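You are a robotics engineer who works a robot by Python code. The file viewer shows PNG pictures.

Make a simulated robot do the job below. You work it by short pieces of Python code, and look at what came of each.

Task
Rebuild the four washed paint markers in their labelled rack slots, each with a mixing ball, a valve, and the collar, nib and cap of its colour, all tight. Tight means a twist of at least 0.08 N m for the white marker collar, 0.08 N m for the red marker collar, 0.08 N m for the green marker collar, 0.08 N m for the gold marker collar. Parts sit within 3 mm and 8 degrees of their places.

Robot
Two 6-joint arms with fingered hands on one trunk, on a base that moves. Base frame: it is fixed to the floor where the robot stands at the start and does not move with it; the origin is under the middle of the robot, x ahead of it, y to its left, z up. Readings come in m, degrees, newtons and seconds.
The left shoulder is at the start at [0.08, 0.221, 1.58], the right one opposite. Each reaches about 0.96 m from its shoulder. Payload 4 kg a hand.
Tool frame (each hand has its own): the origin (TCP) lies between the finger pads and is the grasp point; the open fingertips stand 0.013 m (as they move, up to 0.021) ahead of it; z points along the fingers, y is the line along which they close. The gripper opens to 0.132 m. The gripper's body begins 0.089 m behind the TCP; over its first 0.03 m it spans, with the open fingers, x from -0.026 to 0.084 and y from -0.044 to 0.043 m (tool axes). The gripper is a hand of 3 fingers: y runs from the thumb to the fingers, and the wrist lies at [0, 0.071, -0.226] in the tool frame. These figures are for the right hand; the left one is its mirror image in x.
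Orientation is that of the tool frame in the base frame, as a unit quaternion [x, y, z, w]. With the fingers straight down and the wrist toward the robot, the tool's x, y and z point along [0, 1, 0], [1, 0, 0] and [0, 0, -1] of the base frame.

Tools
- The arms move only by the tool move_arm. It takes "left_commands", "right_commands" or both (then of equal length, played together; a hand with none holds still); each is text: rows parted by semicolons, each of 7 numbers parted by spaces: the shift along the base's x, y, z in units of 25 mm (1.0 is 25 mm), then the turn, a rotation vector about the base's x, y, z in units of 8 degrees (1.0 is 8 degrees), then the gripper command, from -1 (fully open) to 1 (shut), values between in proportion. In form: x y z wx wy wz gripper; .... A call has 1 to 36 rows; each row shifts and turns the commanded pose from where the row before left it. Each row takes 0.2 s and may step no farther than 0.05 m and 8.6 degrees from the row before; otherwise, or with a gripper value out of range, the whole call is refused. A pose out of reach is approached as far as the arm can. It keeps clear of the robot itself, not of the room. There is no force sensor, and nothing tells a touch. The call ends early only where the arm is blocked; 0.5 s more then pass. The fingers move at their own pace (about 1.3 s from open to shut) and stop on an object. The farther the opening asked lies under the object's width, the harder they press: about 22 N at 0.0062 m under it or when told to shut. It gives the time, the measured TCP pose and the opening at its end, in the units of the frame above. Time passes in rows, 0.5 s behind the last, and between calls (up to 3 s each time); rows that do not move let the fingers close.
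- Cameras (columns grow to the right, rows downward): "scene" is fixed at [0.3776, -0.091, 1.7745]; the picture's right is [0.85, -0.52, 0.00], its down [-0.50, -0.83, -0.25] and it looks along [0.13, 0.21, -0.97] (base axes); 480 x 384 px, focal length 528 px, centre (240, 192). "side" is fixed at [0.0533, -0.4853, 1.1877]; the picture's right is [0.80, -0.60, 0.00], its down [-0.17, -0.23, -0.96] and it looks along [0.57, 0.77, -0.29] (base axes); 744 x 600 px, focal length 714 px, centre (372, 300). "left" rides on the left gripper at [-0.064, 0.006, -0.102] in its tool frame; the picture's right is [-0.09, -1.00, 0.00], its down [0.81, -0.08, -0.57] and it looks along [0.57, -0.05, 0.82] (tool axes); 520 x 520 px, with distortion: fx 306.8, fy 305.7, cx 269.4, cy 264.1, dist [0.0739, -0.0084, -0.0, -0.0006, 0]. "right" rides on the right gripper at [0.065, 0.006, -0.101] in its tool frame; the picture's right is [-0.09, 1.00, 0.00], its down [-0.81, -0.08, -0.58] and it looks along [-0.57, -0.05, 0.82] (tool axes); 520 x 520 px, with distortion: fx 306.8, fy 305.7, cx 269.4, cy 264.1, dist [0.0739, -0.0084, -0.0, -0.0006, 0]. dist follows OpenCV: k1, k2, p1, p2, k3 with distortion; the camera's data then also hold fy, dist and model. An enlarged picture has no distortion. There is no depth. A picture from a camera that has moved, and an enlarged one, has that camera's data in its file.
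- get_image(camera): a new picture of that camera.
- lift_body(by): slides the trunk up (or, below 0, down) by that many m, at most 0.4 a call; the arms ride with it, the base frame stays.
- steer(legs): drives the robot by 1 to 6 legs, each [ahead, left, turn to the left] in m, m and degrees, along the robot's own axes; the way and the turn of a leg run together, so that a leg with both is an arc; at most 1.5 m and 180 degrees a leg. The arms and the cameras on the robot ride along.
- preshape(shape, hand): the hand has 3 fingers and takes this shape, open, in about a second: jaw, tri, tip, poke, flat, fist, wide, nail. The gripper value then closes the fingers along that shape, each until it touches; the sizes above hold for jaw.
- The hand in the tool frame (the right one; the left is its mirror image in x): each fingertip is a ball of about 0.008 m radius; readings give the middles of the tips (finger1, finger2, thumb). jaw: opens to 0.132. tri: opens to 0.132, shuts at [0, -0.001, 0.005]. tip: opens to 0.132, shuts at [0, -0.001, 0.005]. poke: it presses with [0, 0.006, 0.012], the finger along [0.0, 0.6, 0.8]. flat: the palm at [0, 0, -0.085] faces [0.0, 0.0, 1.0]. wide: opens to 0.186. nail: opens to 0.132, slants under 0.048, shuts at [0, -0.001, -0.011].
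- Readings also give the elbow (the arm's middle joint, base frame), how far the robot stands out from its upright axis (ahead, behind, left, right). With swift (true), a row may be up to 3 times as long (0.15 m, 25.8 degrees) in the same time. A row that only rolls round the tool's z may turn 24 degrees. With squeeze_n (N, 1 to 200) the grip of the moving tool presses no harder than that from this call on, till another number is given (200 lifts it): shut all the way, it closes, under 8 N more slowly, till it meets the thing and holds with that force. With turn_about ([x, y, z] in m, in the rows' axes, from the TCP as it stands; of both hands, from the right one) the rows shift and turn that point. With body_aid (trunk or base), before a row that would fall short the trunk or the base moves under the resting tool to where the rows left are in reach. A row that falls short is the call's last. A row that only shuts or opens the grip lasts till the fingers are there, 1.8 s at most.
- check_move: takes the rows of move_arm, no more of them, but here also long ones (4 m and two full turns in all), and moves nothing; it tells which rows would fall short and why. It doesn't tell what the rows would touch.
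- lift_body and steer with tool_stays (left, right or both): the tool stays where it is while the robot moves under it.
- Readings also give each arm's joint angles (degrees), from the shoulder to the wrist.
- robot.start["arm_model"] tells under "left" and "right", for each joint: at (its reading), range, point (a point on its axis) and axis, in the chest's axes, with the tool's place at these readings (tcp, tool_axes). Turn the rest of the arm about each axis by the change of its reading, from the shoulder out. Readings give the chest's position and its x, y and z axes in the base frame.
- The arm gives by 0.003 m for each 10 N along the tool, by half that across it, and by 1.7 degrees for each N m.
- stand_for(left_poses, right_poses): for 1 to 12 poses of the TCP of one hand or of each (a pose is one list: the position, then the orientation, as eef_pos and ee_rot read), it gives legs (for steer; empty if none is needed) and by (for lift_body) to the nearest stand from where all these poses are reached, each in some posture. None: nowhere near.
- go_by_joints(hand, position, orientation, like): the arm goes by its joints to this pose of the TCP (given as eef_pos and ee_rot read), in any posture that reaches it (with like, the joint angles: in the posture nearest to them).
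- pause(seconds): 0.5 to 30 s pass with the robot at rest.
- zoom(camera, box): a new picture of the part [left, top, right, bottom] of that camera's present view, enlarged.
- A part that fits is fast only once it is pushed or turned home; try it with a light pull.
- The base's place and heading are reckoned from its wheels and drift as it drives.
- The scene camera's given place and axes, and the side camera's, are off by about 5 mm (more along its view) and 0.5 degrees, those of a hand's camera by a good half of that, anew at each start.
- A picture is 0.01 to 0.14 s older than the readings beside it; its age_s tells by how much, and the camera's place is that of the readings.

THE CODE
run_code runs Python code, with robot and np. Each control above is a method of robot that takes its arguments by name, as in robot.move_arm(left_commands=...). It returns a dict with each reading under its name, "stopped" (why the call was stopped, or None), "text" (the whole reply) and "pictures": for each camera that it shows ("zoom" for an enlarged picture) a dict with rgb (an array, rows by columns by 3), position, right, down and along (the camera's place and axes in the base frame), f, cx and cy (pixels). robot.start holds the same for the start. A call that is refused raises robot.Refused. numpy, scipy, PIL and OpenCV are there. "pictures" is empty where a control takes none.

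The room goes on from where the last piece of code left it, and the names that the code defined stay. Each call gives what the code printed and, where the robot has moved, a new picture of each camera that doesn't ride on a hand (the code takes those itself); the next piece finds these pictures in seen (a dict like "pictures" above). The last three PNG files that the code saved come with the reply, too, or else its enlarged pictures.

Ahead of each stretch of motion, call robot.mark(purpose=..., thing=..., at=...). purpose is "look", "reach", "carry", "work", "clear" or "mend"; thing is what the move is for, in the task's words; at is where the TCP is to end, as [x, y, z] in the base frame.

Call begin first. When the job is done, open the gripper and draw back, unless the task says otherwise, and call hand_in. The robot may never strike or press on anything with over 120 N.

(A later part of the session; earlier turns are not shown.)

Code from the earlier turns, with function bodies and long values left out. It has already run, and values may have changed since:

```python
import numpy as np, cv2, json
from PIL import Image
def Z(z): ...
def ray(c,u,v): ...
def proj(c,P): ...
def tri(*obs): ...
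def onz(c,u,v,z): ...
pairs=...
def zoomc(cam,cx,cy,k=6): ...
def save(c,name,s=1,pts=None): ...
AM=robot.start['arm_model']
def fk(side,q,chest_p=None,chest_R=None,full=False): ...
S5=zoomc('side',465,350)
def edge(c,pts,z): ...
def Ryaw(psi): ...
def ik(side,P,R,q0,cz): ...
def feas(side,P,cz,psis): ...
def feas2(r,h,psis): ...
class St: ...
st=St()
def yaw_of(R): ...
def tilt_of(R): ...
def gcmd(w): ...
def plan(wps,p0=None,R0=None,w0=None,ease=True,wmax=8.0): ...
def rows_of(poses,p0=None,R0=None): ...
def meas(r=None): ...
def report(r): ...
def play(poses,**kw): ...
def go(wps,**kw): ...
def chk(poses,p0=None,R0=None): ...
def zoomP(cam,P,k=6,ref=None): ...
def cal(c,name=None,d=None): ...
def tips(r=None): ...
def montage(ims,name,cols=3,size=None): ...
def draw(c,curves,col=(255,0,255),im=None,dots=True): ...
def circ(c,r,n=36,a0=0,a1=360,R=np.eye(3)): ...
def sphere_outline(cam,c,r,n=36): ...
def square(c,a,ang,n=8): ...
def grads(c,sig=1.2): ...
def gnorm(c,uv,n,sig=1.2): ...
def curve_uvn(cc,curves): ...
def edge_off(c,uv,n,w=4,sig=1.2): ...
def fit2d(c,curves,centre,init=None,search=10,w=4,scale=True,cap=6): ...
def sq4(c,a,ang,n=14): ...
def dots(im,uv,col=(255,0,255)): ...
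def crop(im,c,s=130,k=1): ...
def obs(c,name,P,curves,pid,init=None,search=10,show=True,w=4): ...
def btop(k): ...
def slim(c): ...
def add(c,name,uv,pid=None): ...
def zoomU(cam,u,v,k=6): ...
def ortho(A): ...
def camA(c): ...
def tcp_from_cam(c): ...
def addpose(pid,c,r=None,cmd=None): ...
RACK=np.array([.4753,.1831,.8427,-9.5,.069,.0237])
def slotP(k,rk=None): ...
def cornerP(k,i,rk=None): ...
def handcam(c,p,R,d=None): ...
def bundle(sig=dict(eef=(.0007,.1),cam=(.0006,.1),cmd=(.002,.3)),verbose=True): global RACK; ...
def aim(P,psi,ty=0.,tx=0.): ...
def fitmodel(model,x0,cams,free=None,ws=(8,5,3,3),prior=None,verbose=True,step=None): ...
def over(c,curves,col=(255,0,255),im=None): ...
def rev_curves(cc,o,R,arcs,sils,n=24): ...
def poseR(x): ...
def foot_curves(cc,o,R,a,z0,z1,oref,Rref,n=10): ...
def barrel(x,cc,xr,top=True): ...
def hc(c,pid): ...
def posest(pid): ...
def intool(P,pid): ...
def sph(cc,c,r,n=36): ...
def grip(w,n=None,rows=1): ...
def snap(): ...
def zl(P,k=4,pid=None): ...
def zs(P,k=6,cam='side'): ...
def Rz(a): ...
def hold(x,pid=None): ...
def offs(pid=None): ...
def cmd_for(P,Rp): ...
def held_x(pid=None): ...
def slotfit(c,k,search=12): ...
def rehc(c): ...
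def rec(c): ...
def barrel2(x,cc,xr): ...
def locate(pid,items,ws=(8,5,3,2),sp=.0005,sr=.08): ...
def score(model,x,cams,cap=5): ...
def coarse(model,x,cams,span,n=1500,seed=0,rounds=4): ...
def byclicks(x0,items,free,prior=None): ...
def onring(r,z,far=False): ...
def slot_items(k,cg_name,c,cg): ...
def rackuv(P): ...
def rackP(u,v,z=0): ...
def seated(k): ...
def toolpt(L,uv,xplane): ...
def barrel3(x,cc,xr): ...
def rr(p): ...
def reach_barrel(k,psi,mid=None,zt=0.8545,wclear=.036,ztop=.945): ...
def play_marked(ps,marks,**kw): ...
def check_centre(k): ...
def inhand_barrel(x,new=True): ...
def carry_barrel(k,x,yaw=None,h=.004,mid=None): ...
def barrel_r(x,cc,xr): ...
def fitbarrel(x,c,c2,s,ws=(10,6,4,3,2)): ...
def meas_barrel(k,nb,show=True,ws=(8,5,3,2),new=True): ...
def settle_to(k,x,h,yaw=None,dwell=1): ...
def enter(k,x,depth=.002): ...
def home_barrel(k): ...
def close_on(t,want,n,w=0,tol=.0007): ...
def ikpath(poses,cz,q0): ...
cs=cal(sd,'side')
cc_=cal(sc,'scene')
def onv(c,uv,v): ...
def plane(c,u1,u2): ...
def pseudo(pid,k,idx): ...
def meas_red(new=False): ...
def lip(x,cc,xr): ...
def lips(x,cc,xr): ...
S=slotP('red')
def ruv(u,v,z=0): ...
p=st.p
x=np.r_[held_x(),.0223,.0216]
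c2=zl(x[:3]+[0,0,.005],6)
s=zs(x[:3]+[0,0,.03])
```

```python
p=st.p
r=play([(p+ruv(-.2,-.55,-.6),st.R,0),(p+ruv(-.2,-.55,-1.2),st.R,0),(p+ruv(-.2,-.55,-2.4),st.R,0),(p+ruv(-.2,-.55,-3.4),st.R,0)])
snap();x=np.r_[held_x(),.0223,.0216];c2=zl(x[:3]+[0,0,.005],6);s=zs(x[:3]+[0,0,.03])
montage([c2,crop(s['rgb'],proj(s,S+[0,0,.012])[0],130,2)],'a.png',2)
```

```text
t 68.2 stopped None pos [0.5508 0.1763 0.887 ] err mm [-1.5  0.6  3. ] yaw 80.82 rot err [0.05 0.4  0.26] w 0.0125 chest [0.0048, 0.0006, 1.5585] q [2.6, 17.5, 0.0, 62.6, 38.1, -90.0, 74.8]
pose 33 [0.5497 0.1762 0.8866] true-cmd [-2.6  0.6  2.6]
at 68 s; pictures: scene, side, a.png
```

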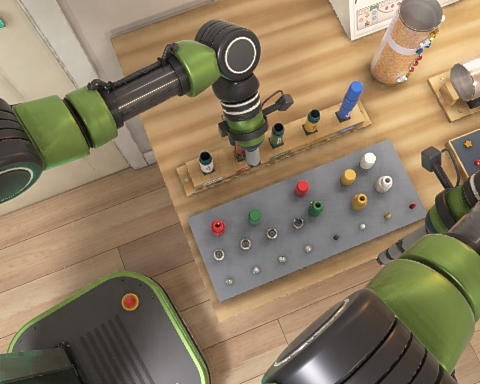

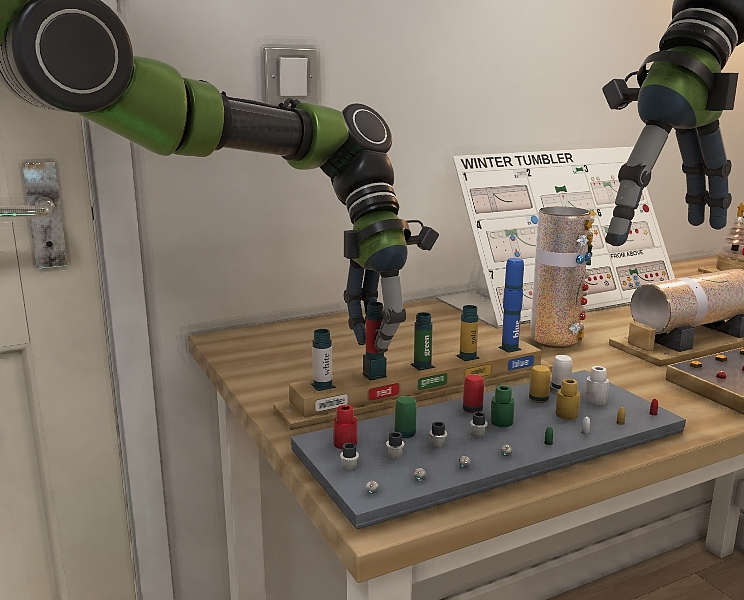

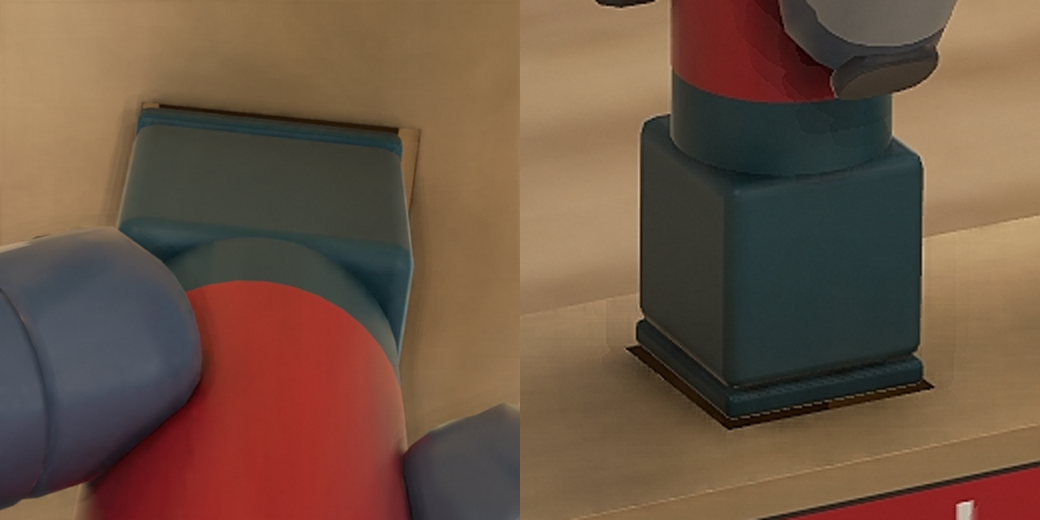

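```python
p=st.p
r=play([(p+ruv(0,0,2),st.R,0),(p+ruv(0,0,3.9),st.R,0),(p+ruv(0,0,3.9),st.R,0)])
def look_red():
    snap();x=np.r_[held_x(),.0223,.023];S=slotP('red');gs=sq4(S,RACK[5],RACK[3])
    c2=zl(x[:3]+[0,0,.005],6);s=zs(x[:3]+[0,0,.03])
    montage([c2,crop(s['rgb'],proj(s,S+[0,0,.012])[0],130,2)],'a.png',2)
look_red()
```

```text
t 69.1 stopped None pos [0.549  0.1762 0.8882] err mm [-3.3  0.5  0.3] yaw 80.82 rot err [0.05 0.4  0.26] w 0.0124 chest [0.0054, 0.0002, 1.5562] q [2.6, 17.3, 0.0, 63.2, 38.1, -90.3, 75.1]
pose 34 [0.549  0.1768 0.8877] true-cmd [-3.4  1.2 -0.2]
at 69 s; pictures: scene, side, a.png
```

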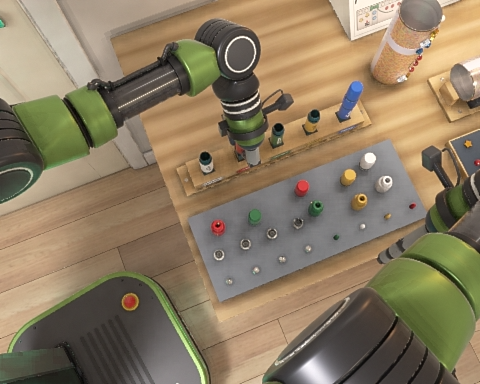

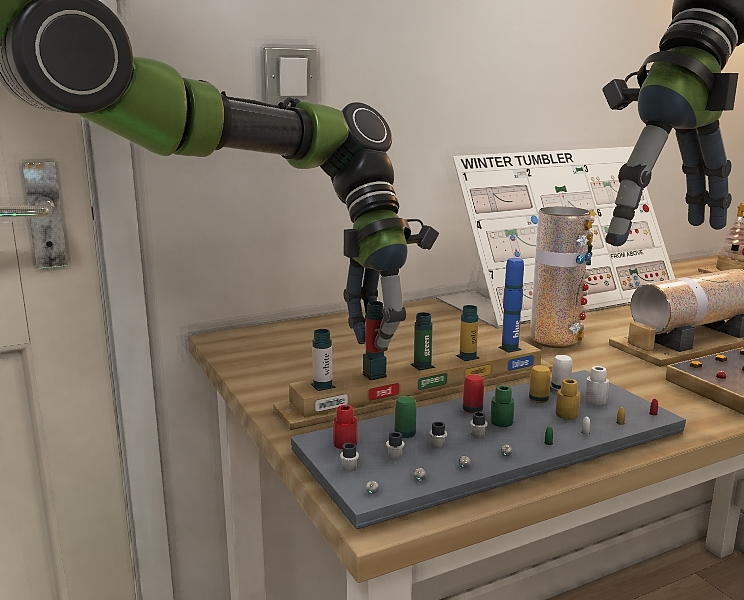

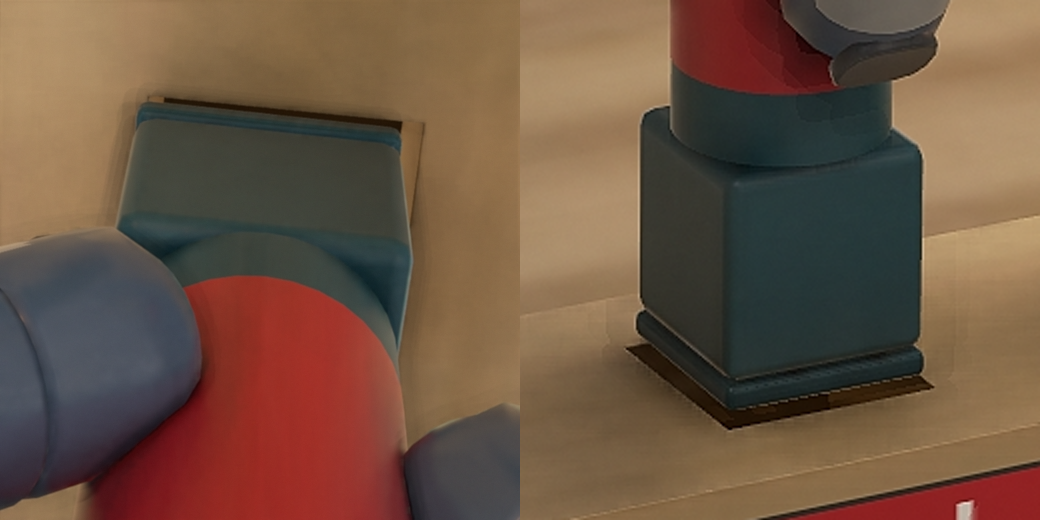

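```python
p=st.p
r=play([(p+ruv(-.55,-1.4,0),st.R,0)]*2)
look_red()
```

```text
t 69.7 stopped None pos [0.5495 0.1756 0.888 ] err mm [-2.1  1.2  0.1] yaw 80.82 rot err [0.05 0.4  0.26] w 0.0124 chest [0.0055, 0.0002, 1.5563] q [2.5, 17.2, 0.0, 63.5, 38.1, -90.3, 75.2]
pose 35 [0.5481 0.1758 0.8885] true-cmd [-3.5  1.4  0.6]
at 70 s; pictures: scene, side, a.png
```

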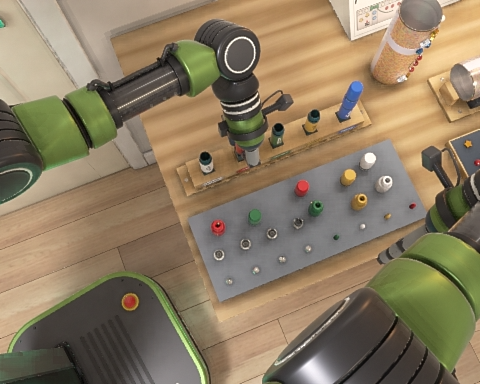

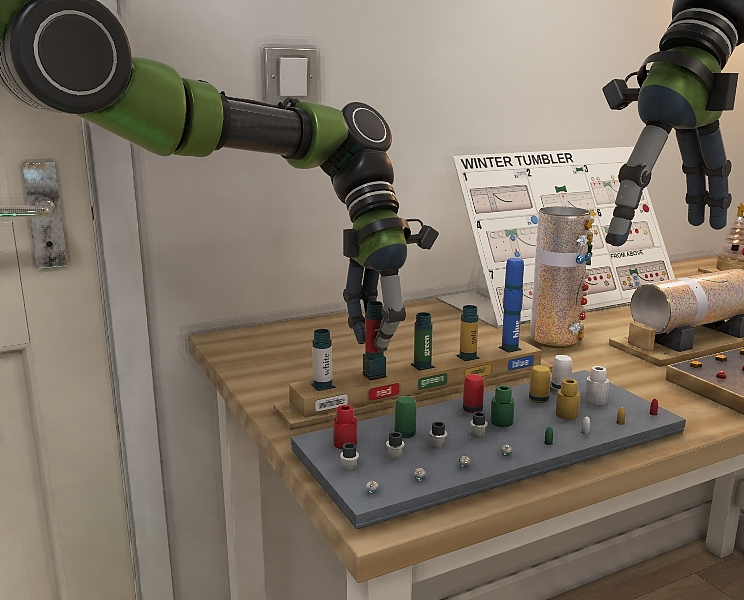

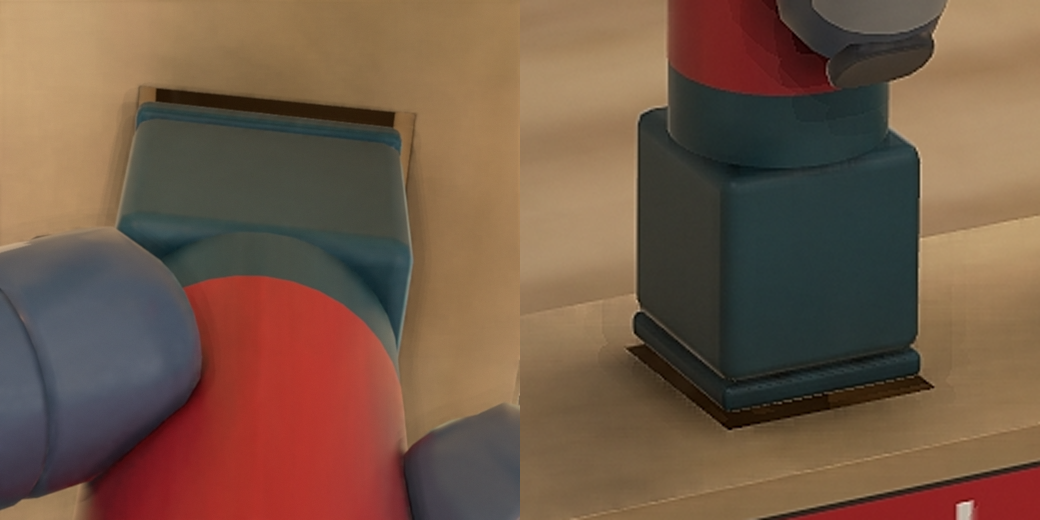

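```python
p=st.p+ruv(0,-.65,0)
r=play([(p,st.R,0)]*2+[(p+ruv(0,0,-1),st.R,0),(p+ruv(0,0,-2),st.R,0),(p+ruv(0,0,-3),st.R,0)])
look_red()
```

```text
t 70.8 stopped None pos [0.5488 0.1748 0.8868] err mm [-2.7  1.1  1.9] yaw 80.82 rot err [0.05 0.4  0.26] w 0.0125 chest [0.0057, -0.0001, 1.5575] q [2.3, 17.2, 0.0, 63.1, 38.2, -90.0, 75.1]
pose 36 [0.5479 0.1751 0.8859] true-cmd [-3.6  1.3  1. ]
at 71 s; pictures: scene, side, a.png
```

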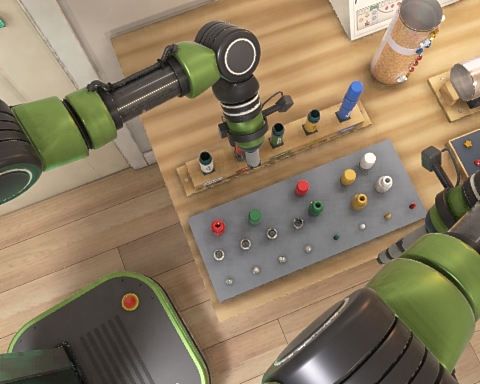

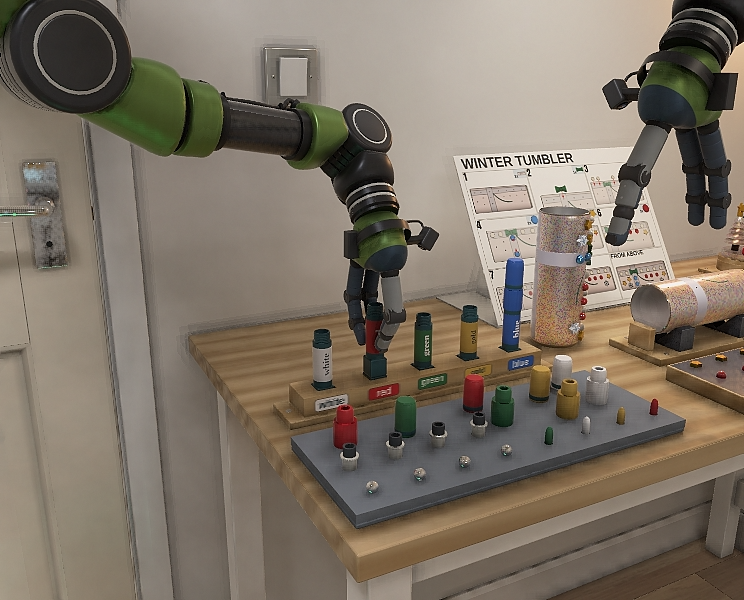

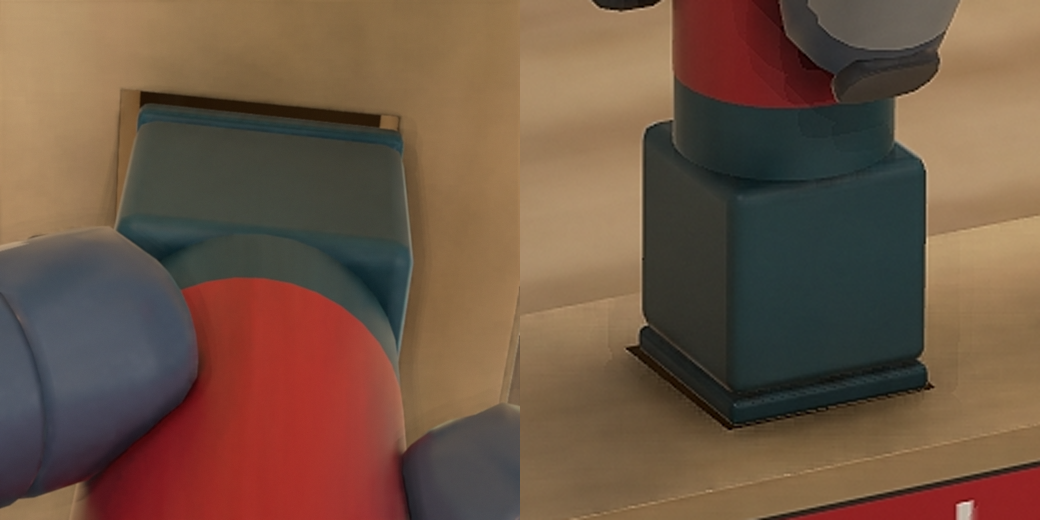

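```python
BOX=[228,140,315,227]
def edge1(im,p0,p1,sig=1.0):
    n=int(np.hypot(*(np.array(p1)-p0))*4);t=np.linspace(0,1,n);P=np.array(p0)+t[:,None]*(np.array(p1)-p0)
    d=(np.array(p1)-p0)/np.hypot(*(np.array(p1)-p0));g=gnorm(im,P,np.repeat(d[None],n,0),sig);return P[g.argmax()]
FR=[]
def frame():
    z=robot.zoom(camera='left',box=BOX)['pictures']['zoom'];s=robot.zoom(camera='side',box=[313,320,437,420])['pictures']['zoom'];FR.append((z,s));return z
p=st.p+ruv(.1,.75,2.4)
r=play([(p,st.R,0)]);frame()
for i in range(3):
    r=robot.pause(seconds=.5);st.last=r;frame();print(r['clock'],r['left_eef_pos'],r['left_joint angles'])
montage([f[0]['rgb'][40:260,80:470] for f in FR]+[cv2.resize(f[1]['rgb'][270:380,280:475],None,fx=2,fy=2) for f in FR],'a.png',4)
```

```text
t 71.2 stopped None pos [0.5495 0.1751 0.8876] err mm [-2.2  0.6  0.3] yaw 80.60 rot err [-0.07  0.41  0.04] w 0.0125 chest [0.0059, -0.0001, 1.5574] q [2.4, 17.3, 0.0, 63.1, 38.2, -90.1, 75.1]
71.7 [0.5495, 0.1752, 0.8877] [2.5, 17.2, 0.0, 63.2, 38.2, -90.1, 75.1]
72.2 [0.5495, 0.1752, 0.8877] [2.5, 17.2, 0.0, 63.2, 38.2, -90.1, 75.1]
72.7 [0.5495, 0.1754, 0.8875] [2.5, 17.2, 0.0, 63.1, 38.2, -90.1, 75.1]
at 73 s; pictures: scene, side, a.png
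```

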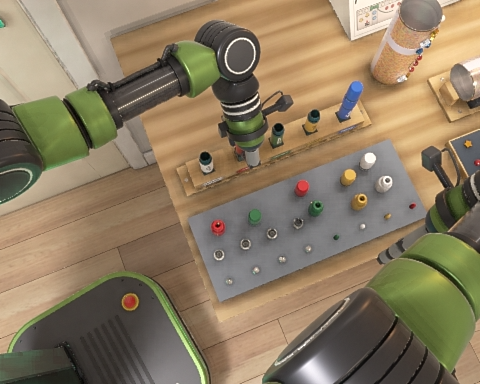

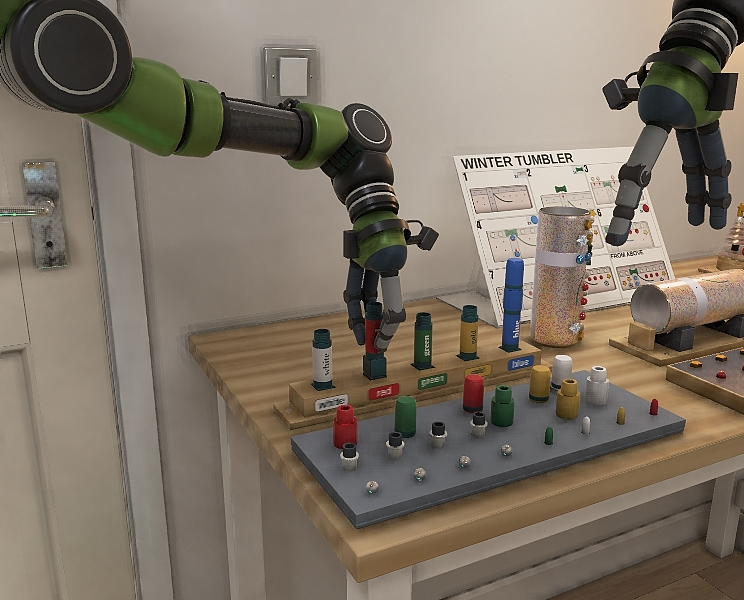

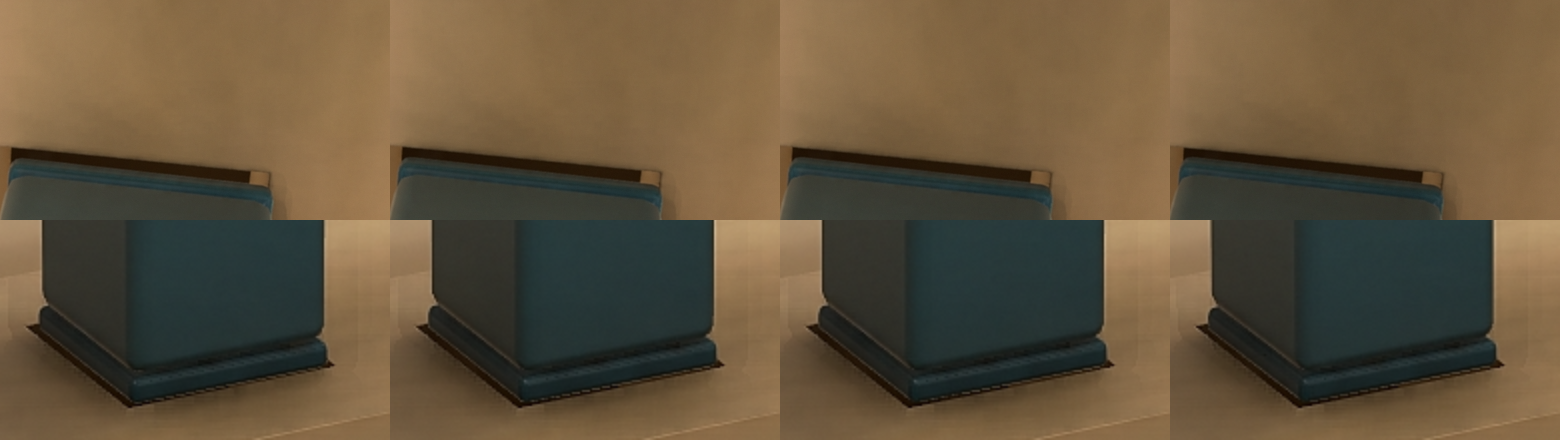

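```python
p=st.p+ruv(.25,.1,0)
r=play([(p+ruv(.4,1.2,2.5),st.R,0),(p+ruv(.4,1.2,3.2),st.R,0),(p+ruv(0,0,2.6),st.R,0),(p+ruv(0,0,1.6),st.R,0),(p+ruv(0,0,.9),st.R,0)])
look_red()
```

```text
t 73.8 stopped None pos [0.5485 0.176  0.8893] err mm [-3.4  1.5  1.1] yaw 80.82 rot err [0.05 0.4  0.26] w 0.0129 chest [0.0062, -0.0001, 1.5575] q [2.4, 17.2, 0.0, 63.6, 38.2, -90.4, 75.3]
pose 37 [0.5487 0.1757 0.8891] true-cmd [-3.3  1.2  0.9]
at 74 s; pictures: scene, side, a.png
```

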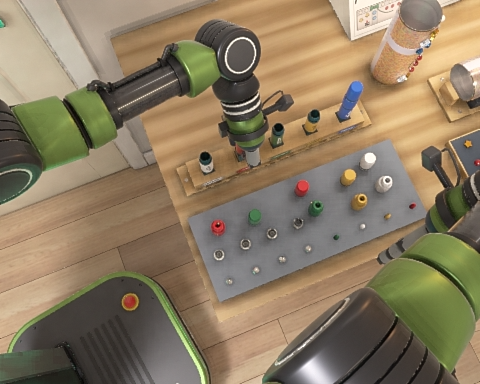

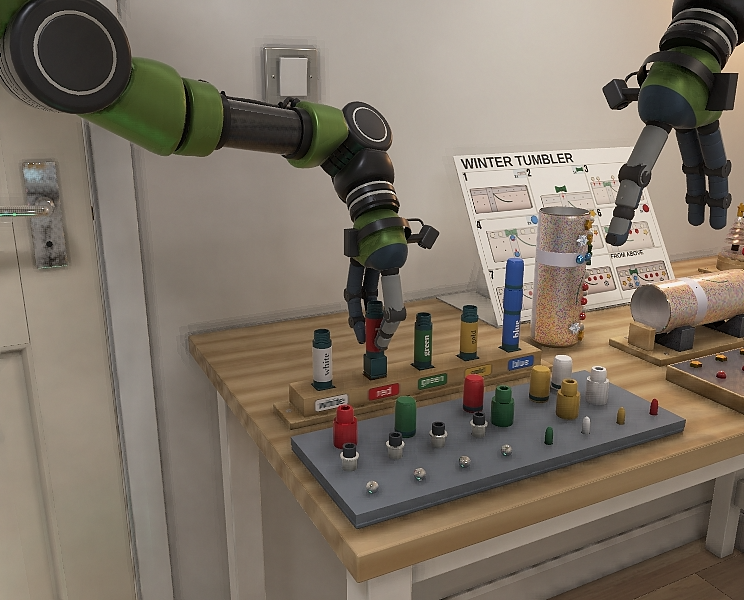

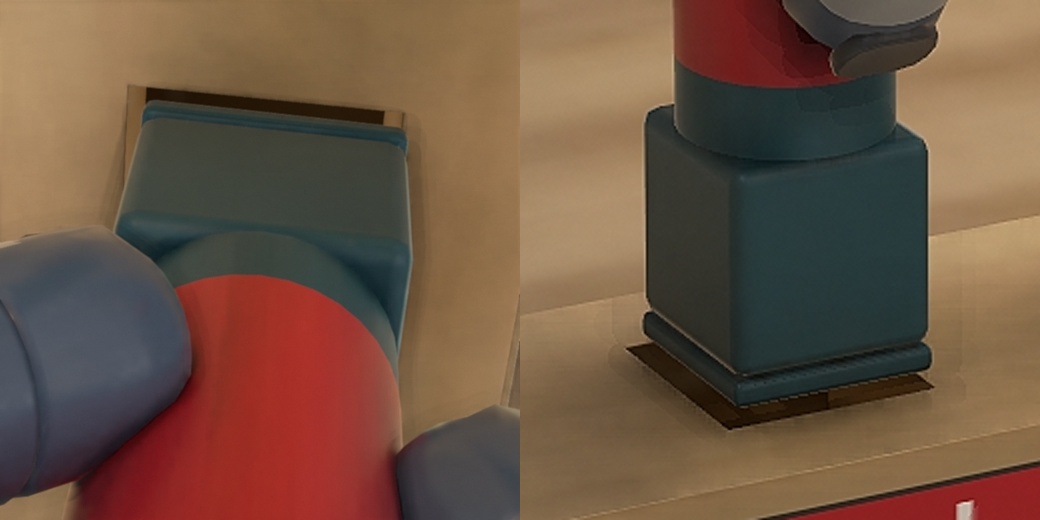

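```python
p=st.p+ruv(-.2,.8,-.6)
r=play([(p,st.R,0)]*3)
look_red()
```

```text
t 74.5 stopped None pos [0.5494 0.1761 0.8886] err mm [-2.5  0.8  1. ] yaw 80.82 rot err [0.05 0.4  0.26] w 0.0129 chest [0.0062, 0.0, 1.5575] q [2.5, 17.3, 0.0, 63.3, 38.1, -90.2, 75.1]
pose 38 [0.5484 0.1762 0.8879] true-cmd [-3.5  0.8  0.3]
at 75 s; pictures: scene, side, a.png
```

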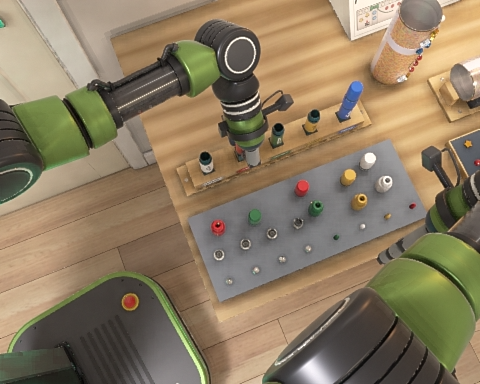

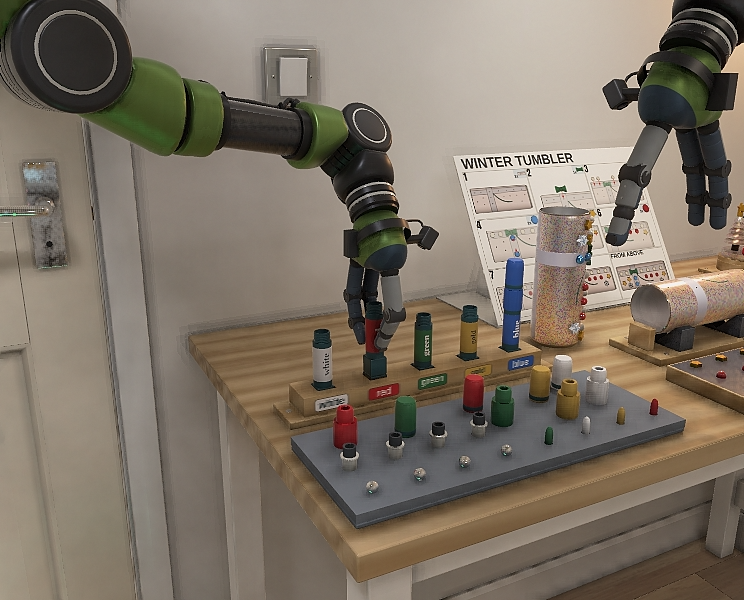

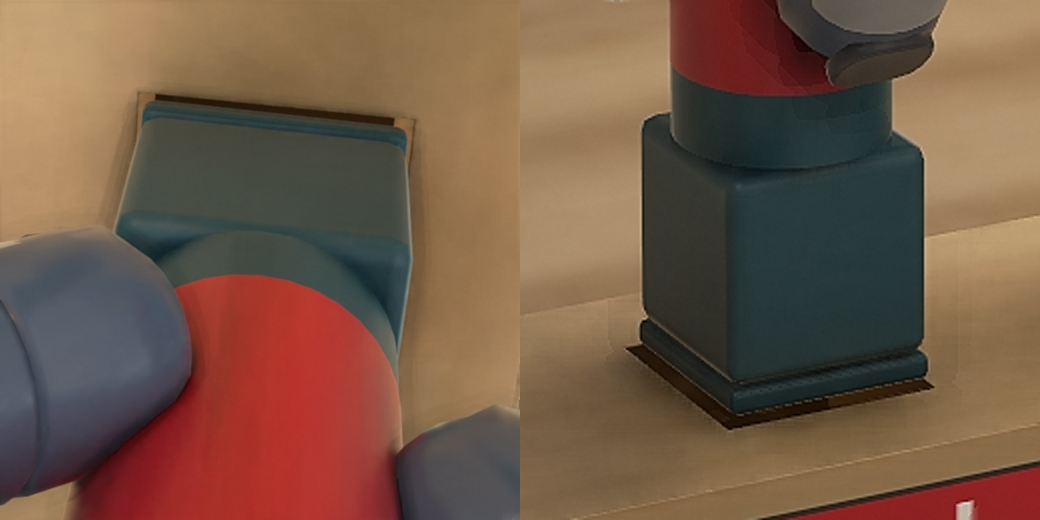

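```python
p=st.p+ruv(-.45,0,0)
r=play([(p,st.R,0)]*2+[(p+ruv(0,0,-.8),st.R,0),(p+ruv(0,0,-1.6),st.R,0),(p+ruv(0,0,-2.4),st.R,0)])
look_red()
```

```text
t 75.8 stopped None pos [0.5475 0.1753 0.8849] err mm [-3.9 -0.1 -0.3] yaw 80.82 rot err [0.05 0.4  0.26] w 0.0129 chest [0.0062, -0.0001, 1.5575] q [2.5, 17.3, 0.0, 62.7, 38.1, -89.8, 74.8]
pose 39 [0.5475 0.1756 0.8848] true-cmd [-3.9  0.2 -0.4]
at 76 s; pictures: scene, side, a.png
```

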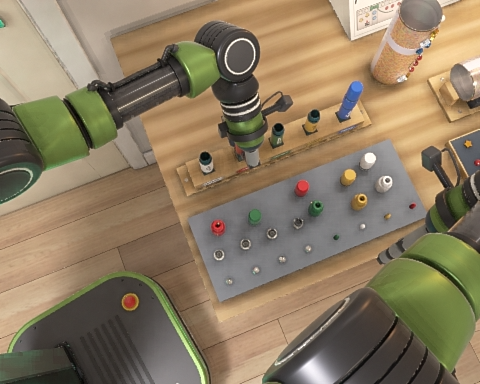

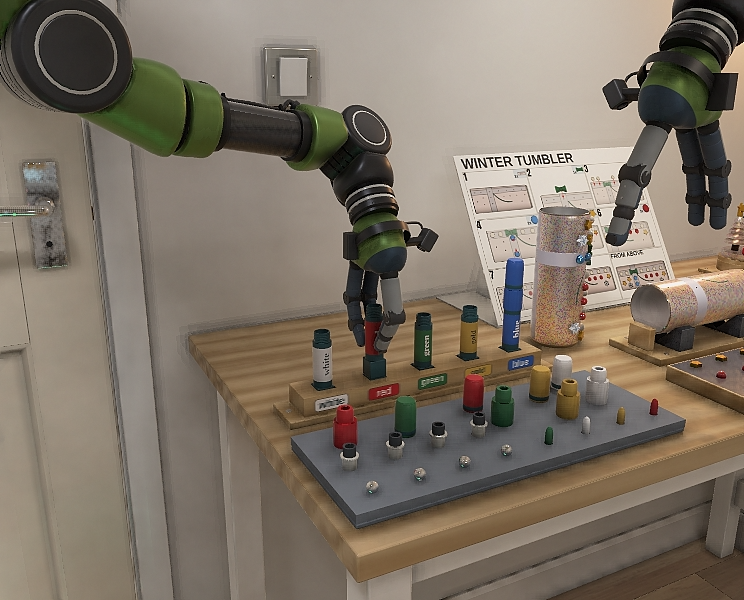

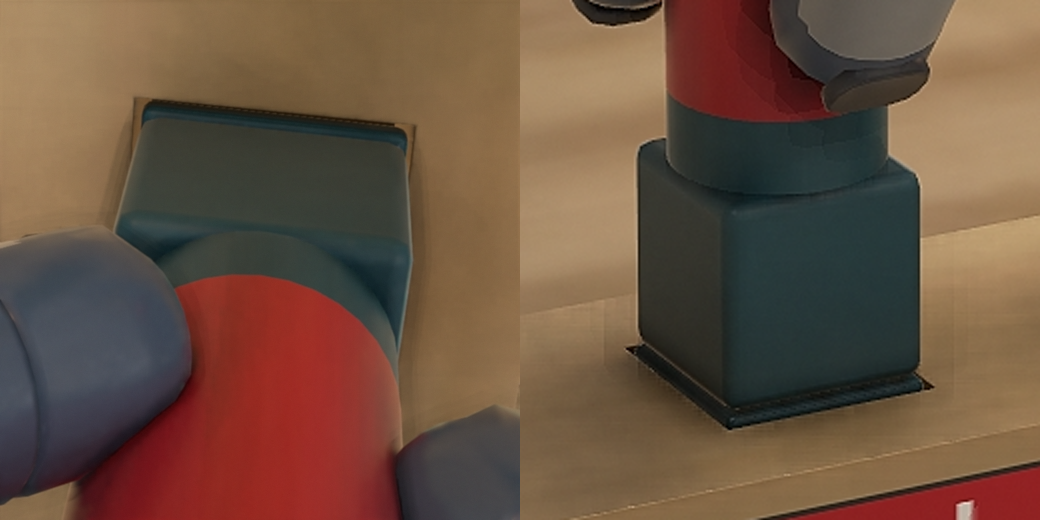

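```python
im=home_barrel('red');save(im,'b.png')
PART={}
def rez(z,name): c=dict(Z(z));c['name']=name;return cal(c)
for k,(a,b) in pairs.items():
    P,e=tri((rez(a[0],'side'),a[1],a[2]),(rez(b[0],'scene'),b[1],b[2]));PART[k]=P
PART['capred']=onz(cal(S5),425,465,PART['capgreen'][2])
for k,P in PART.items():print(k,P,np.round(rackuv(P)*1e3,1))
```

```text
t 77.0 stopped None pos [0.5481 0.1763 0.8628] err mm [-3.3  0.9 -0.6] yaw 80.71 rot err [0.06 0.52 0.15] w 0.0129 chest [0.0062, 0.0003, 1.5578] q [2.6, 18.8, 0.0, 56.7, 38.3, -86.4, 72.0]
red bottom above floor mm 0.38460864078604384
bw [0.5011 0.3649 0.8941] [ -7.6 175.8  60. ]
bg [0.479  0.2915 0.894 ] [-17.3  99.8  59.9]
bo [0.5905 0.3524 0.8942] [ 82.6 178.3  60.1]
sred [0.5492 0.18   0.8337] [70.5  1.4 -0.4]
ball1 [ 0.405  -0.0099  0.8212] [ -40.3 -209.7  -12.9]
ball2 [ 0.4564 -0.0186  0.8214] [  11.8 -209.7  -12.7]
ball3 [ 0.5076 -0.0269  0.8211] [  63.7 -209.4  -13. ]
ball4 [ 0.5593 -0.0352  0.8207] [ 116.1 -209.   -13.5]
v1 [0.4136 0.0393 0.8408] [ -40.  -159.7    6.7]
v2 [0.4644 0.0305 0.8407] [  11.6 -160.     6.6]
v3 [0.5155 0.0217 0.8408] [  63.4 -160.3    6.7]
v4 [0.5669 0.0136 0.8405] [ 115.5 -159.7    6.4]
colred [0.4378 0.0817 0.8586] [ -23.2 -113.9   24.5]
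capgreen [0.5043 0.0632 0.8567] [  45.5 -121.2   22.6]
colgreen [0.6099 0.0193 0.858 ] [ 156.9 -146.9   23.9]
colgold [ 0.6847 -0.0119  0.8579] [ 235.8 -165.3   23.8]
colwhite [ 0.7437 -0.0084  0.858 ] [ 293.5 -152.1   23.9]
capgold [0.692  0.0362 0.8558] [ 235.1 -116.6   21.7]
capwhite [0.7411 0.043  0.8563] [ 282.4 -101.8   22.2]
ngreen [ 0.6122 -0.0458  0.8362] [ 170.  -210.8    2.1]
nwhite [ 0.664 -0.054  0.836] [ 222.4 -210.3    1.9]
ngold [ 0.7156 -0.0624  0.8356] [ 274.7 -210.     1.5]
nred [ 0.7666 -0.0712  0.8358] [ 326.5 -210.2    1.7]
matc [ 0.7836 -0.1015  0.8163] [ 348.2 -237.3  -17.8]
matc2 [0.8113 0.0598 0.8166] [348.9 -73.6 -17.5]
capred [0.6063 0.063  0.8567] [ 146.1 -104.4   22.6]
at 77 s; pictures: scene, side, b.png
```

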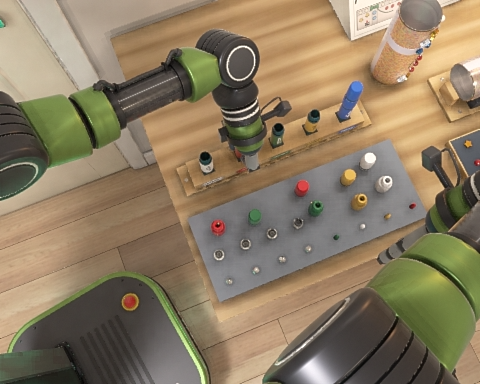

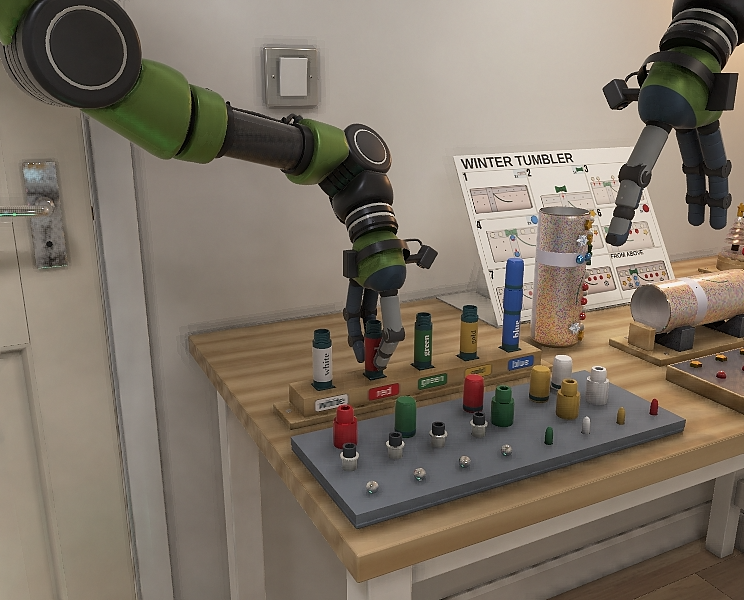

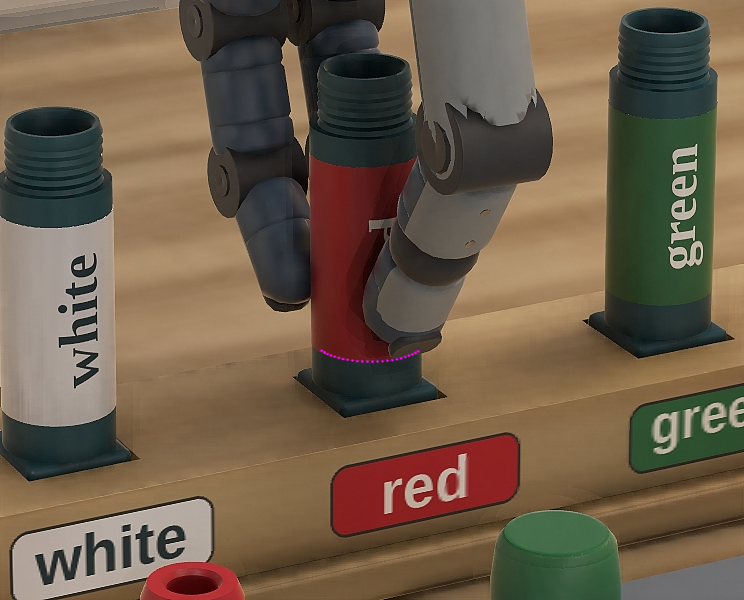

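```python
print('rel yaw 0: (q4,q6)')
for h in(.60,.62,.64,.655,.67):
    row=[]
    for r_ in(.45,.47,.49,.51,.53,.55):
        m=AM['left'];old=m['range'][5];m['range'][5]=[-140,140]
        q,e=ik('left',np.array([.08+r_,.221,1.58-h]),Ryaw(0),[0,30,0,40,0,-110,0],1.58);m['range'][5]=old
        row.append('(%3.0f,%4.0f)%s'%(q[3],q[5],' ' if e<1e-3 else '!'))
    print(h,*row)
Rc=robot.get_image(camera='right')['pictures']['right'];Rc['name']='right'
def foot(x,y,th,z=0):
    a=np.linspace(0,2*np.pi,60);P=np.stack([np.sign(np.cos(a))*abs(np.cos(a))**.4*.3,np.sign(np.sin(a))*abs(np.sin(a))**.4*.3,0*a+z],1);return P@Rz(th).T+[x,y,0]
im=cv2.resize(Rc['rgb'],None,fx=2,fy=2,interpolation=cv2.INTER_CUBIC)
for (x_,y_,th),col in(((0,0,0),(255,255,0)),((0.0,-.45,0),(0,255,255)),((.41,-.52,22),(255,0,255))):
    P=foot(x_,y_,th);im=dots(im,proj(Rc,P)*2,col)
Image.fromarray(im).save('a.png')
print('legs',[onz(cs,*uv,0.) for uv in((722,556),)],tri((cs,378,590),(cc_,226,310)))
```

```text
rel yaw 0: (q4,q6)
0.6 ( 67,-129)  ( 61,-127)  ( 54,-124)  ( 46,-121)  ( 34,-116)  ( 12,-105)!
0.62 ( 62,-126)  ( 56,-123)  ( 48,-120)  ( 39,-116)  ( 22,-108)  ( 12,-102)!
0.64 ( 58,-122)  ( 51,-119)  ( 42,-115)  ( 29,-110)  ( 12,-100)! ( 12, -99)!
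0.655 ( 54,-118)  ( 46,-115)  ( 36,-111)  ( 12,-100)! ( 12, -98)! ( 12, -96)!
0.67 ( 49,-115)  ( 40,-112)  ( 27,-106)  ( 12, -97)! ( 12, -96)! ( 12, -94)!
legs [array([1.7383, 0.2501, 0.    ])] (array([ 0.3768, -0.0506,  0.7458]), [np.float64(0.004472205899712175), np.float64(0.00447220589971218)])
at 77 s; pictures: a.png
```

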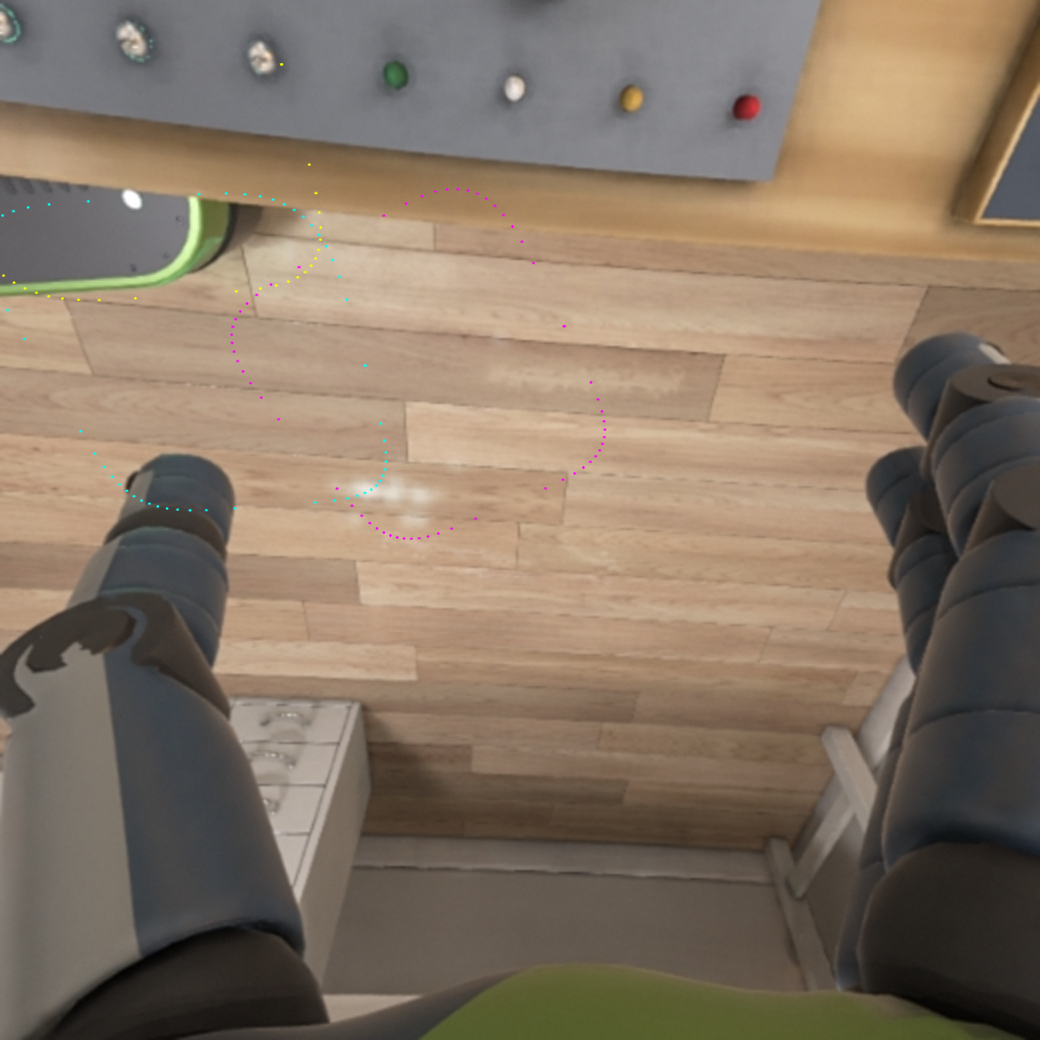

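```python
Sh=rackP(.065,-.465)[:2];TH=25.;BASE=Sh-(Rz(TH)@[.08,.221,0])[:2];print(Sh,BASE)
robot.mark(purpose='clear',thing='red marker barrel',at=rr(st.p+[0,0,.1]))
r=play([(st.p,st.R,.032)]+plan([dict(p=st.p+[0,0,.075],w=.034,v=.025)],w0=.032))
r=robot.lift_body(by=0.027);st.last=r;st.p=st.p+[0,0,.027];report(r);print(r['trunk travel left (down, up)'],r['robot x, y, heading'])
def arc(d,th):
    t=np.radians(th);return (Rz(-th/2)@[d[0],d[1],0])[:2]/(np.sin(t/2)/(t/2))
a=arc([BASE[0]-.02-.07,BASE[1]+.44-.0],TH);print(a)
```

```text
[ 0.4665 -0.2791] [ 0.4874 -0.5132]
t 79.5 stopped None pos [0.5483 0.175  0.9372] err mm [-3.1 -0.4 -1.2] yaw 80.71 rot err [0.05 0.4  0.15] w 0.0327 chest [0.0059, 0.0004, 1.5578] q [2.5, 15.5, 0.0, 74.4, 38.6, -97.5, 80.9]
t 80.6 stopped None pos [0.551  0.1752 0.9648] err mm [-0.4 -0.2 -0.6] yaw 80.82 rot err [0.16 0.39 0.26] w 0.0327 chest [0.0056, -0.0001, 1.5843] q [2.5, 15.6, 0.0, 74.2, 38.5, -97.5, 80.9]
[-0.837, 0.003] [0.0012, 0.0034, -0.3]
[ 0.3751 -0.1588]
at 81 s; pictures: scene, side
```

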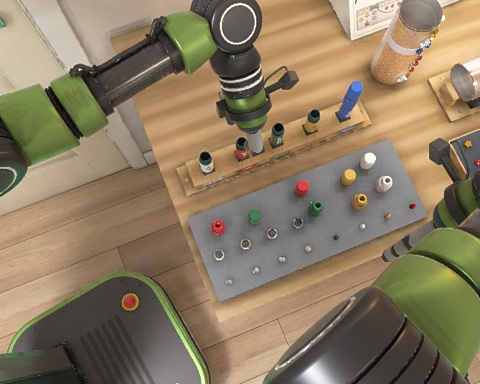

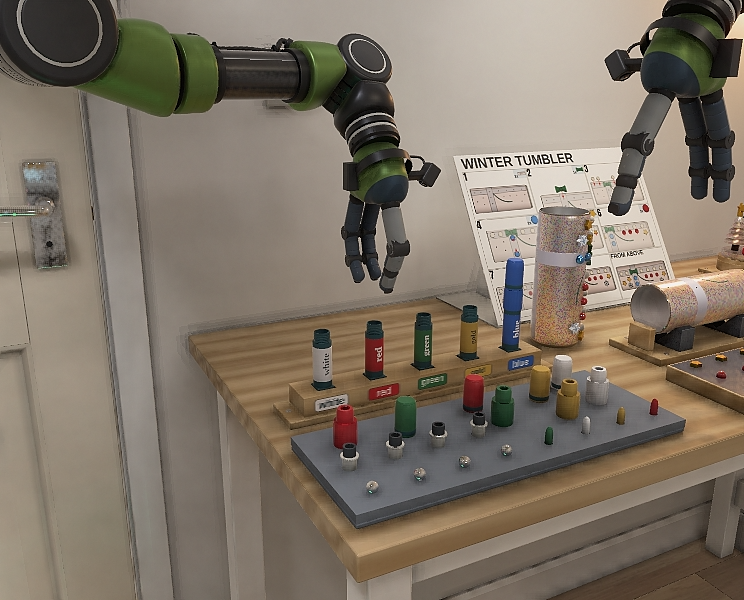

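```python
ZM=.8163
def vert(x): return x[:3],poseR(x)
VD=dict(rt=.00675,ri=.0045,rf=.0093,rb=.0074,zf1=-.0115,zf0=-.0135)
def valve(x,cc,xr):   # origin at top
    o,R=vert(x);rt,ri,rf,rb,zf1,zf0=x[6:12] if len(x)>6 else list(VD.values())
    if cc['name']=='scene': return rev_curves(cc,o,R,[(rf,zf1-.001,'full')],[])
    return rev_curves(cc,o,R,[(rt,0,'far',60),(ri,0,'near',70),(rt,zf1,'near',70),(rf,zf0,'near',60)],[(rt,-.001,rt,-.006),(rb,-.017,rb,-.023),(rf,zf1,rf,zf0)])
CD=dict(ru=.009,rl=.01275,zs=-.015,rt=.0078,rh=.0053,zb=-.042)
def collar(x,cc,xr):
    o,R=vert(x);ru,rl,zs_,rt,rh,zb=x[6:12] if len(x)>6 else list(CD.values())
    if cc['name']=='scene': return rev_curves(cc,o,R,[(rh,0,'full'),(rl,zs_-.002,'far',80),(rl,zb+.001,'near',80)],[])
    return rev_curves(cc,o,R,[(rt,0,'far',50),(rh,0,'near',70),(rl-.0005,zb,'near',50)],[(ru,-.005,ru,-.011),(rl,-.019,rl,-.038)])
KD=dict(rb=.0118,rt=.0095,z1=-.0335,z2=-.0385)
def cap(x,cc,xr):
    o,R=vert(x);rb,rt,z1,z2=x[6:10] if len(x)>6 else list(KD.values())
    if cc['name']=='scene': return rev_curves(cc,o,R,[(rb-.0008,-.003,'far',80),(rb,z2,'near',80)],[])
    return rev_curves(cc,o,R,[(rt,0,'far',45),(rb,z1,'near',60),(rb,z2,'near',60)],[(rb,-.014,rb,-.033)])
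def ball(x,cc,xr): return [sph(cc,x[:3],x[6] if len(x)>6 else .0059,48)]
def nib(x,cc,xr):
    o,R=vert(x);rn=x[6] if len(x)>6 else .0044
    if cc['name']=='scene': return rev_curves(cc,o,R,[(rn,-.0195,'near',80)],[(rn,-.008,rn,-.019)])
    return rev_curves(cc,o,R,[(rn,-.0195,'near',60)],[(rn,-.009,rn,-.019)])
PV={}
for k,P in PART.items():
    if k[:4] in('ball','colr','colg','colw','capg','capr','capw') or k[0] in 'vn':
        PV[k]=(zs(P+[0,0,-.01]),zs(P+[0,0,-.01],6,'scene'))
ims=[];PX={}
for k,(a,b) in PV.items():
    m,d=(ball,[.0059]) if k[0]=='b' else (valve,list(VD.values())) if k[0]=='v' else (nib,[.0044]) if k[0]=='n' else (collar,list(CD.values())) if k[1]=='o' else (cap,list(KD.values()))
    x=np.r_[PART[k],0,0,0,d];x=fitmodel(m,x,[a,b],[0,1,2]+list(range(6,len(x))),ws=(4,3,2,2),prior=[.002]*3+[1,1,1]+[.001]*len(d),verbose=False);PX[k]=x
    print(k,x[:3],np.round(rackuv(x[:3])[:2]*1e3,1),np.round(x[6:]*1e3,2))
    ims+=[crop(over(q,m(x,q,x)),proj(q,x[:3]+[0,0,-.012*(k[0]!='b')])[0],130) for q in(a,b)]
montage(ims[:20],'a.png',6);montage(ims[20:],'b.png',6)
```

```text
ball1 [ 0.4053 -0.0099  0.8207] [ -40.  -209.7] [5.64]
ball2 [ 0.4565 -0.0186  0.8208] [  11.9 -209.7] [5.67]
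ball3 [ 0.5075 -0.0274  0.8205] [  63.7 -210. ] [5.41]
ball4 [ 0.559  -0.0358  0.8208] [ 115.8 -209.7] [5.67]
v1 [0.4136 0.0393 0.8403] [ -40.  -159.7] [  6.74   4.96   9.35   7.26 -10.03 -13.22]
v2 [0.465  0.0309 0.8401] [  12.1 -159.5] [  6.77   4.9    9.4    7.3  -11.26 -13.26]
v3 [0.5158 0.0219 0.8404] [  63.7 -160. ] [  6.76   4.93   9.28   7.3  -11.25 -13.11]
v4 [0.5673 0.0136 0.8402] [ 115.8 -159.7] [  6.76   4.91   9.33   7.26 -11.18 -13.17]
colred [0.4381 0.0825 0.8579] [ -23.  -113.1] [  8.89  12.8  -16.14   8.22   5.07 -42.04]
capgreen [0.5045 0.0631 0.8566] [  45.7 -121.2] [ 11.8    9.39 -32.93 -38.12]
colgreen [0.6099 0.0191 0.858 ] [ 156.9 -147.1] [  9.11  12.81 -16.02   8.18   5.1  -42.02]
colgold [ 0.6847 -0.0125  0.8579] [ 236.  -165.9] [  9.11  12.99 -14.87   8.29   5.07 -41.9 ]
colwhite [ 0.7433 -0.009   0.8578] [ 293.2 -152.7] [  9.11  12.85 -12.87   9.     4.48 -41.54]
capgold [0.6922 0.0361 0.8564] [ 235.4 -116.8] [ 11.93   9.09 -33.05 -38.21]
capwhite [0.7417 0.0431 0.8565] [ 282.9 -101.7] [ 11.87   8.67 -33.18 -38.39]
ngreen [ 0.6138 -0.0452  0.8357] [ 171.5 -209.9] [4.23]
nwhite [ 0.665  -0.0538  0.8357] [ 223.3 -209.9] [4.11]
ngold [ 0.7163 -0.0623  0.8356] [ 275.4 -209.8] [4.21]
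nred [ 0.7675 -0.0709  0.8357] [ 327.3 -209.8] [4.2]
capred [0.6075 0.0635 0.8563] [ 147.2 -103.7] [ 11.73   9.76 -32.86 -37.94]
at 81 s; pictures: a.png, b.png
```

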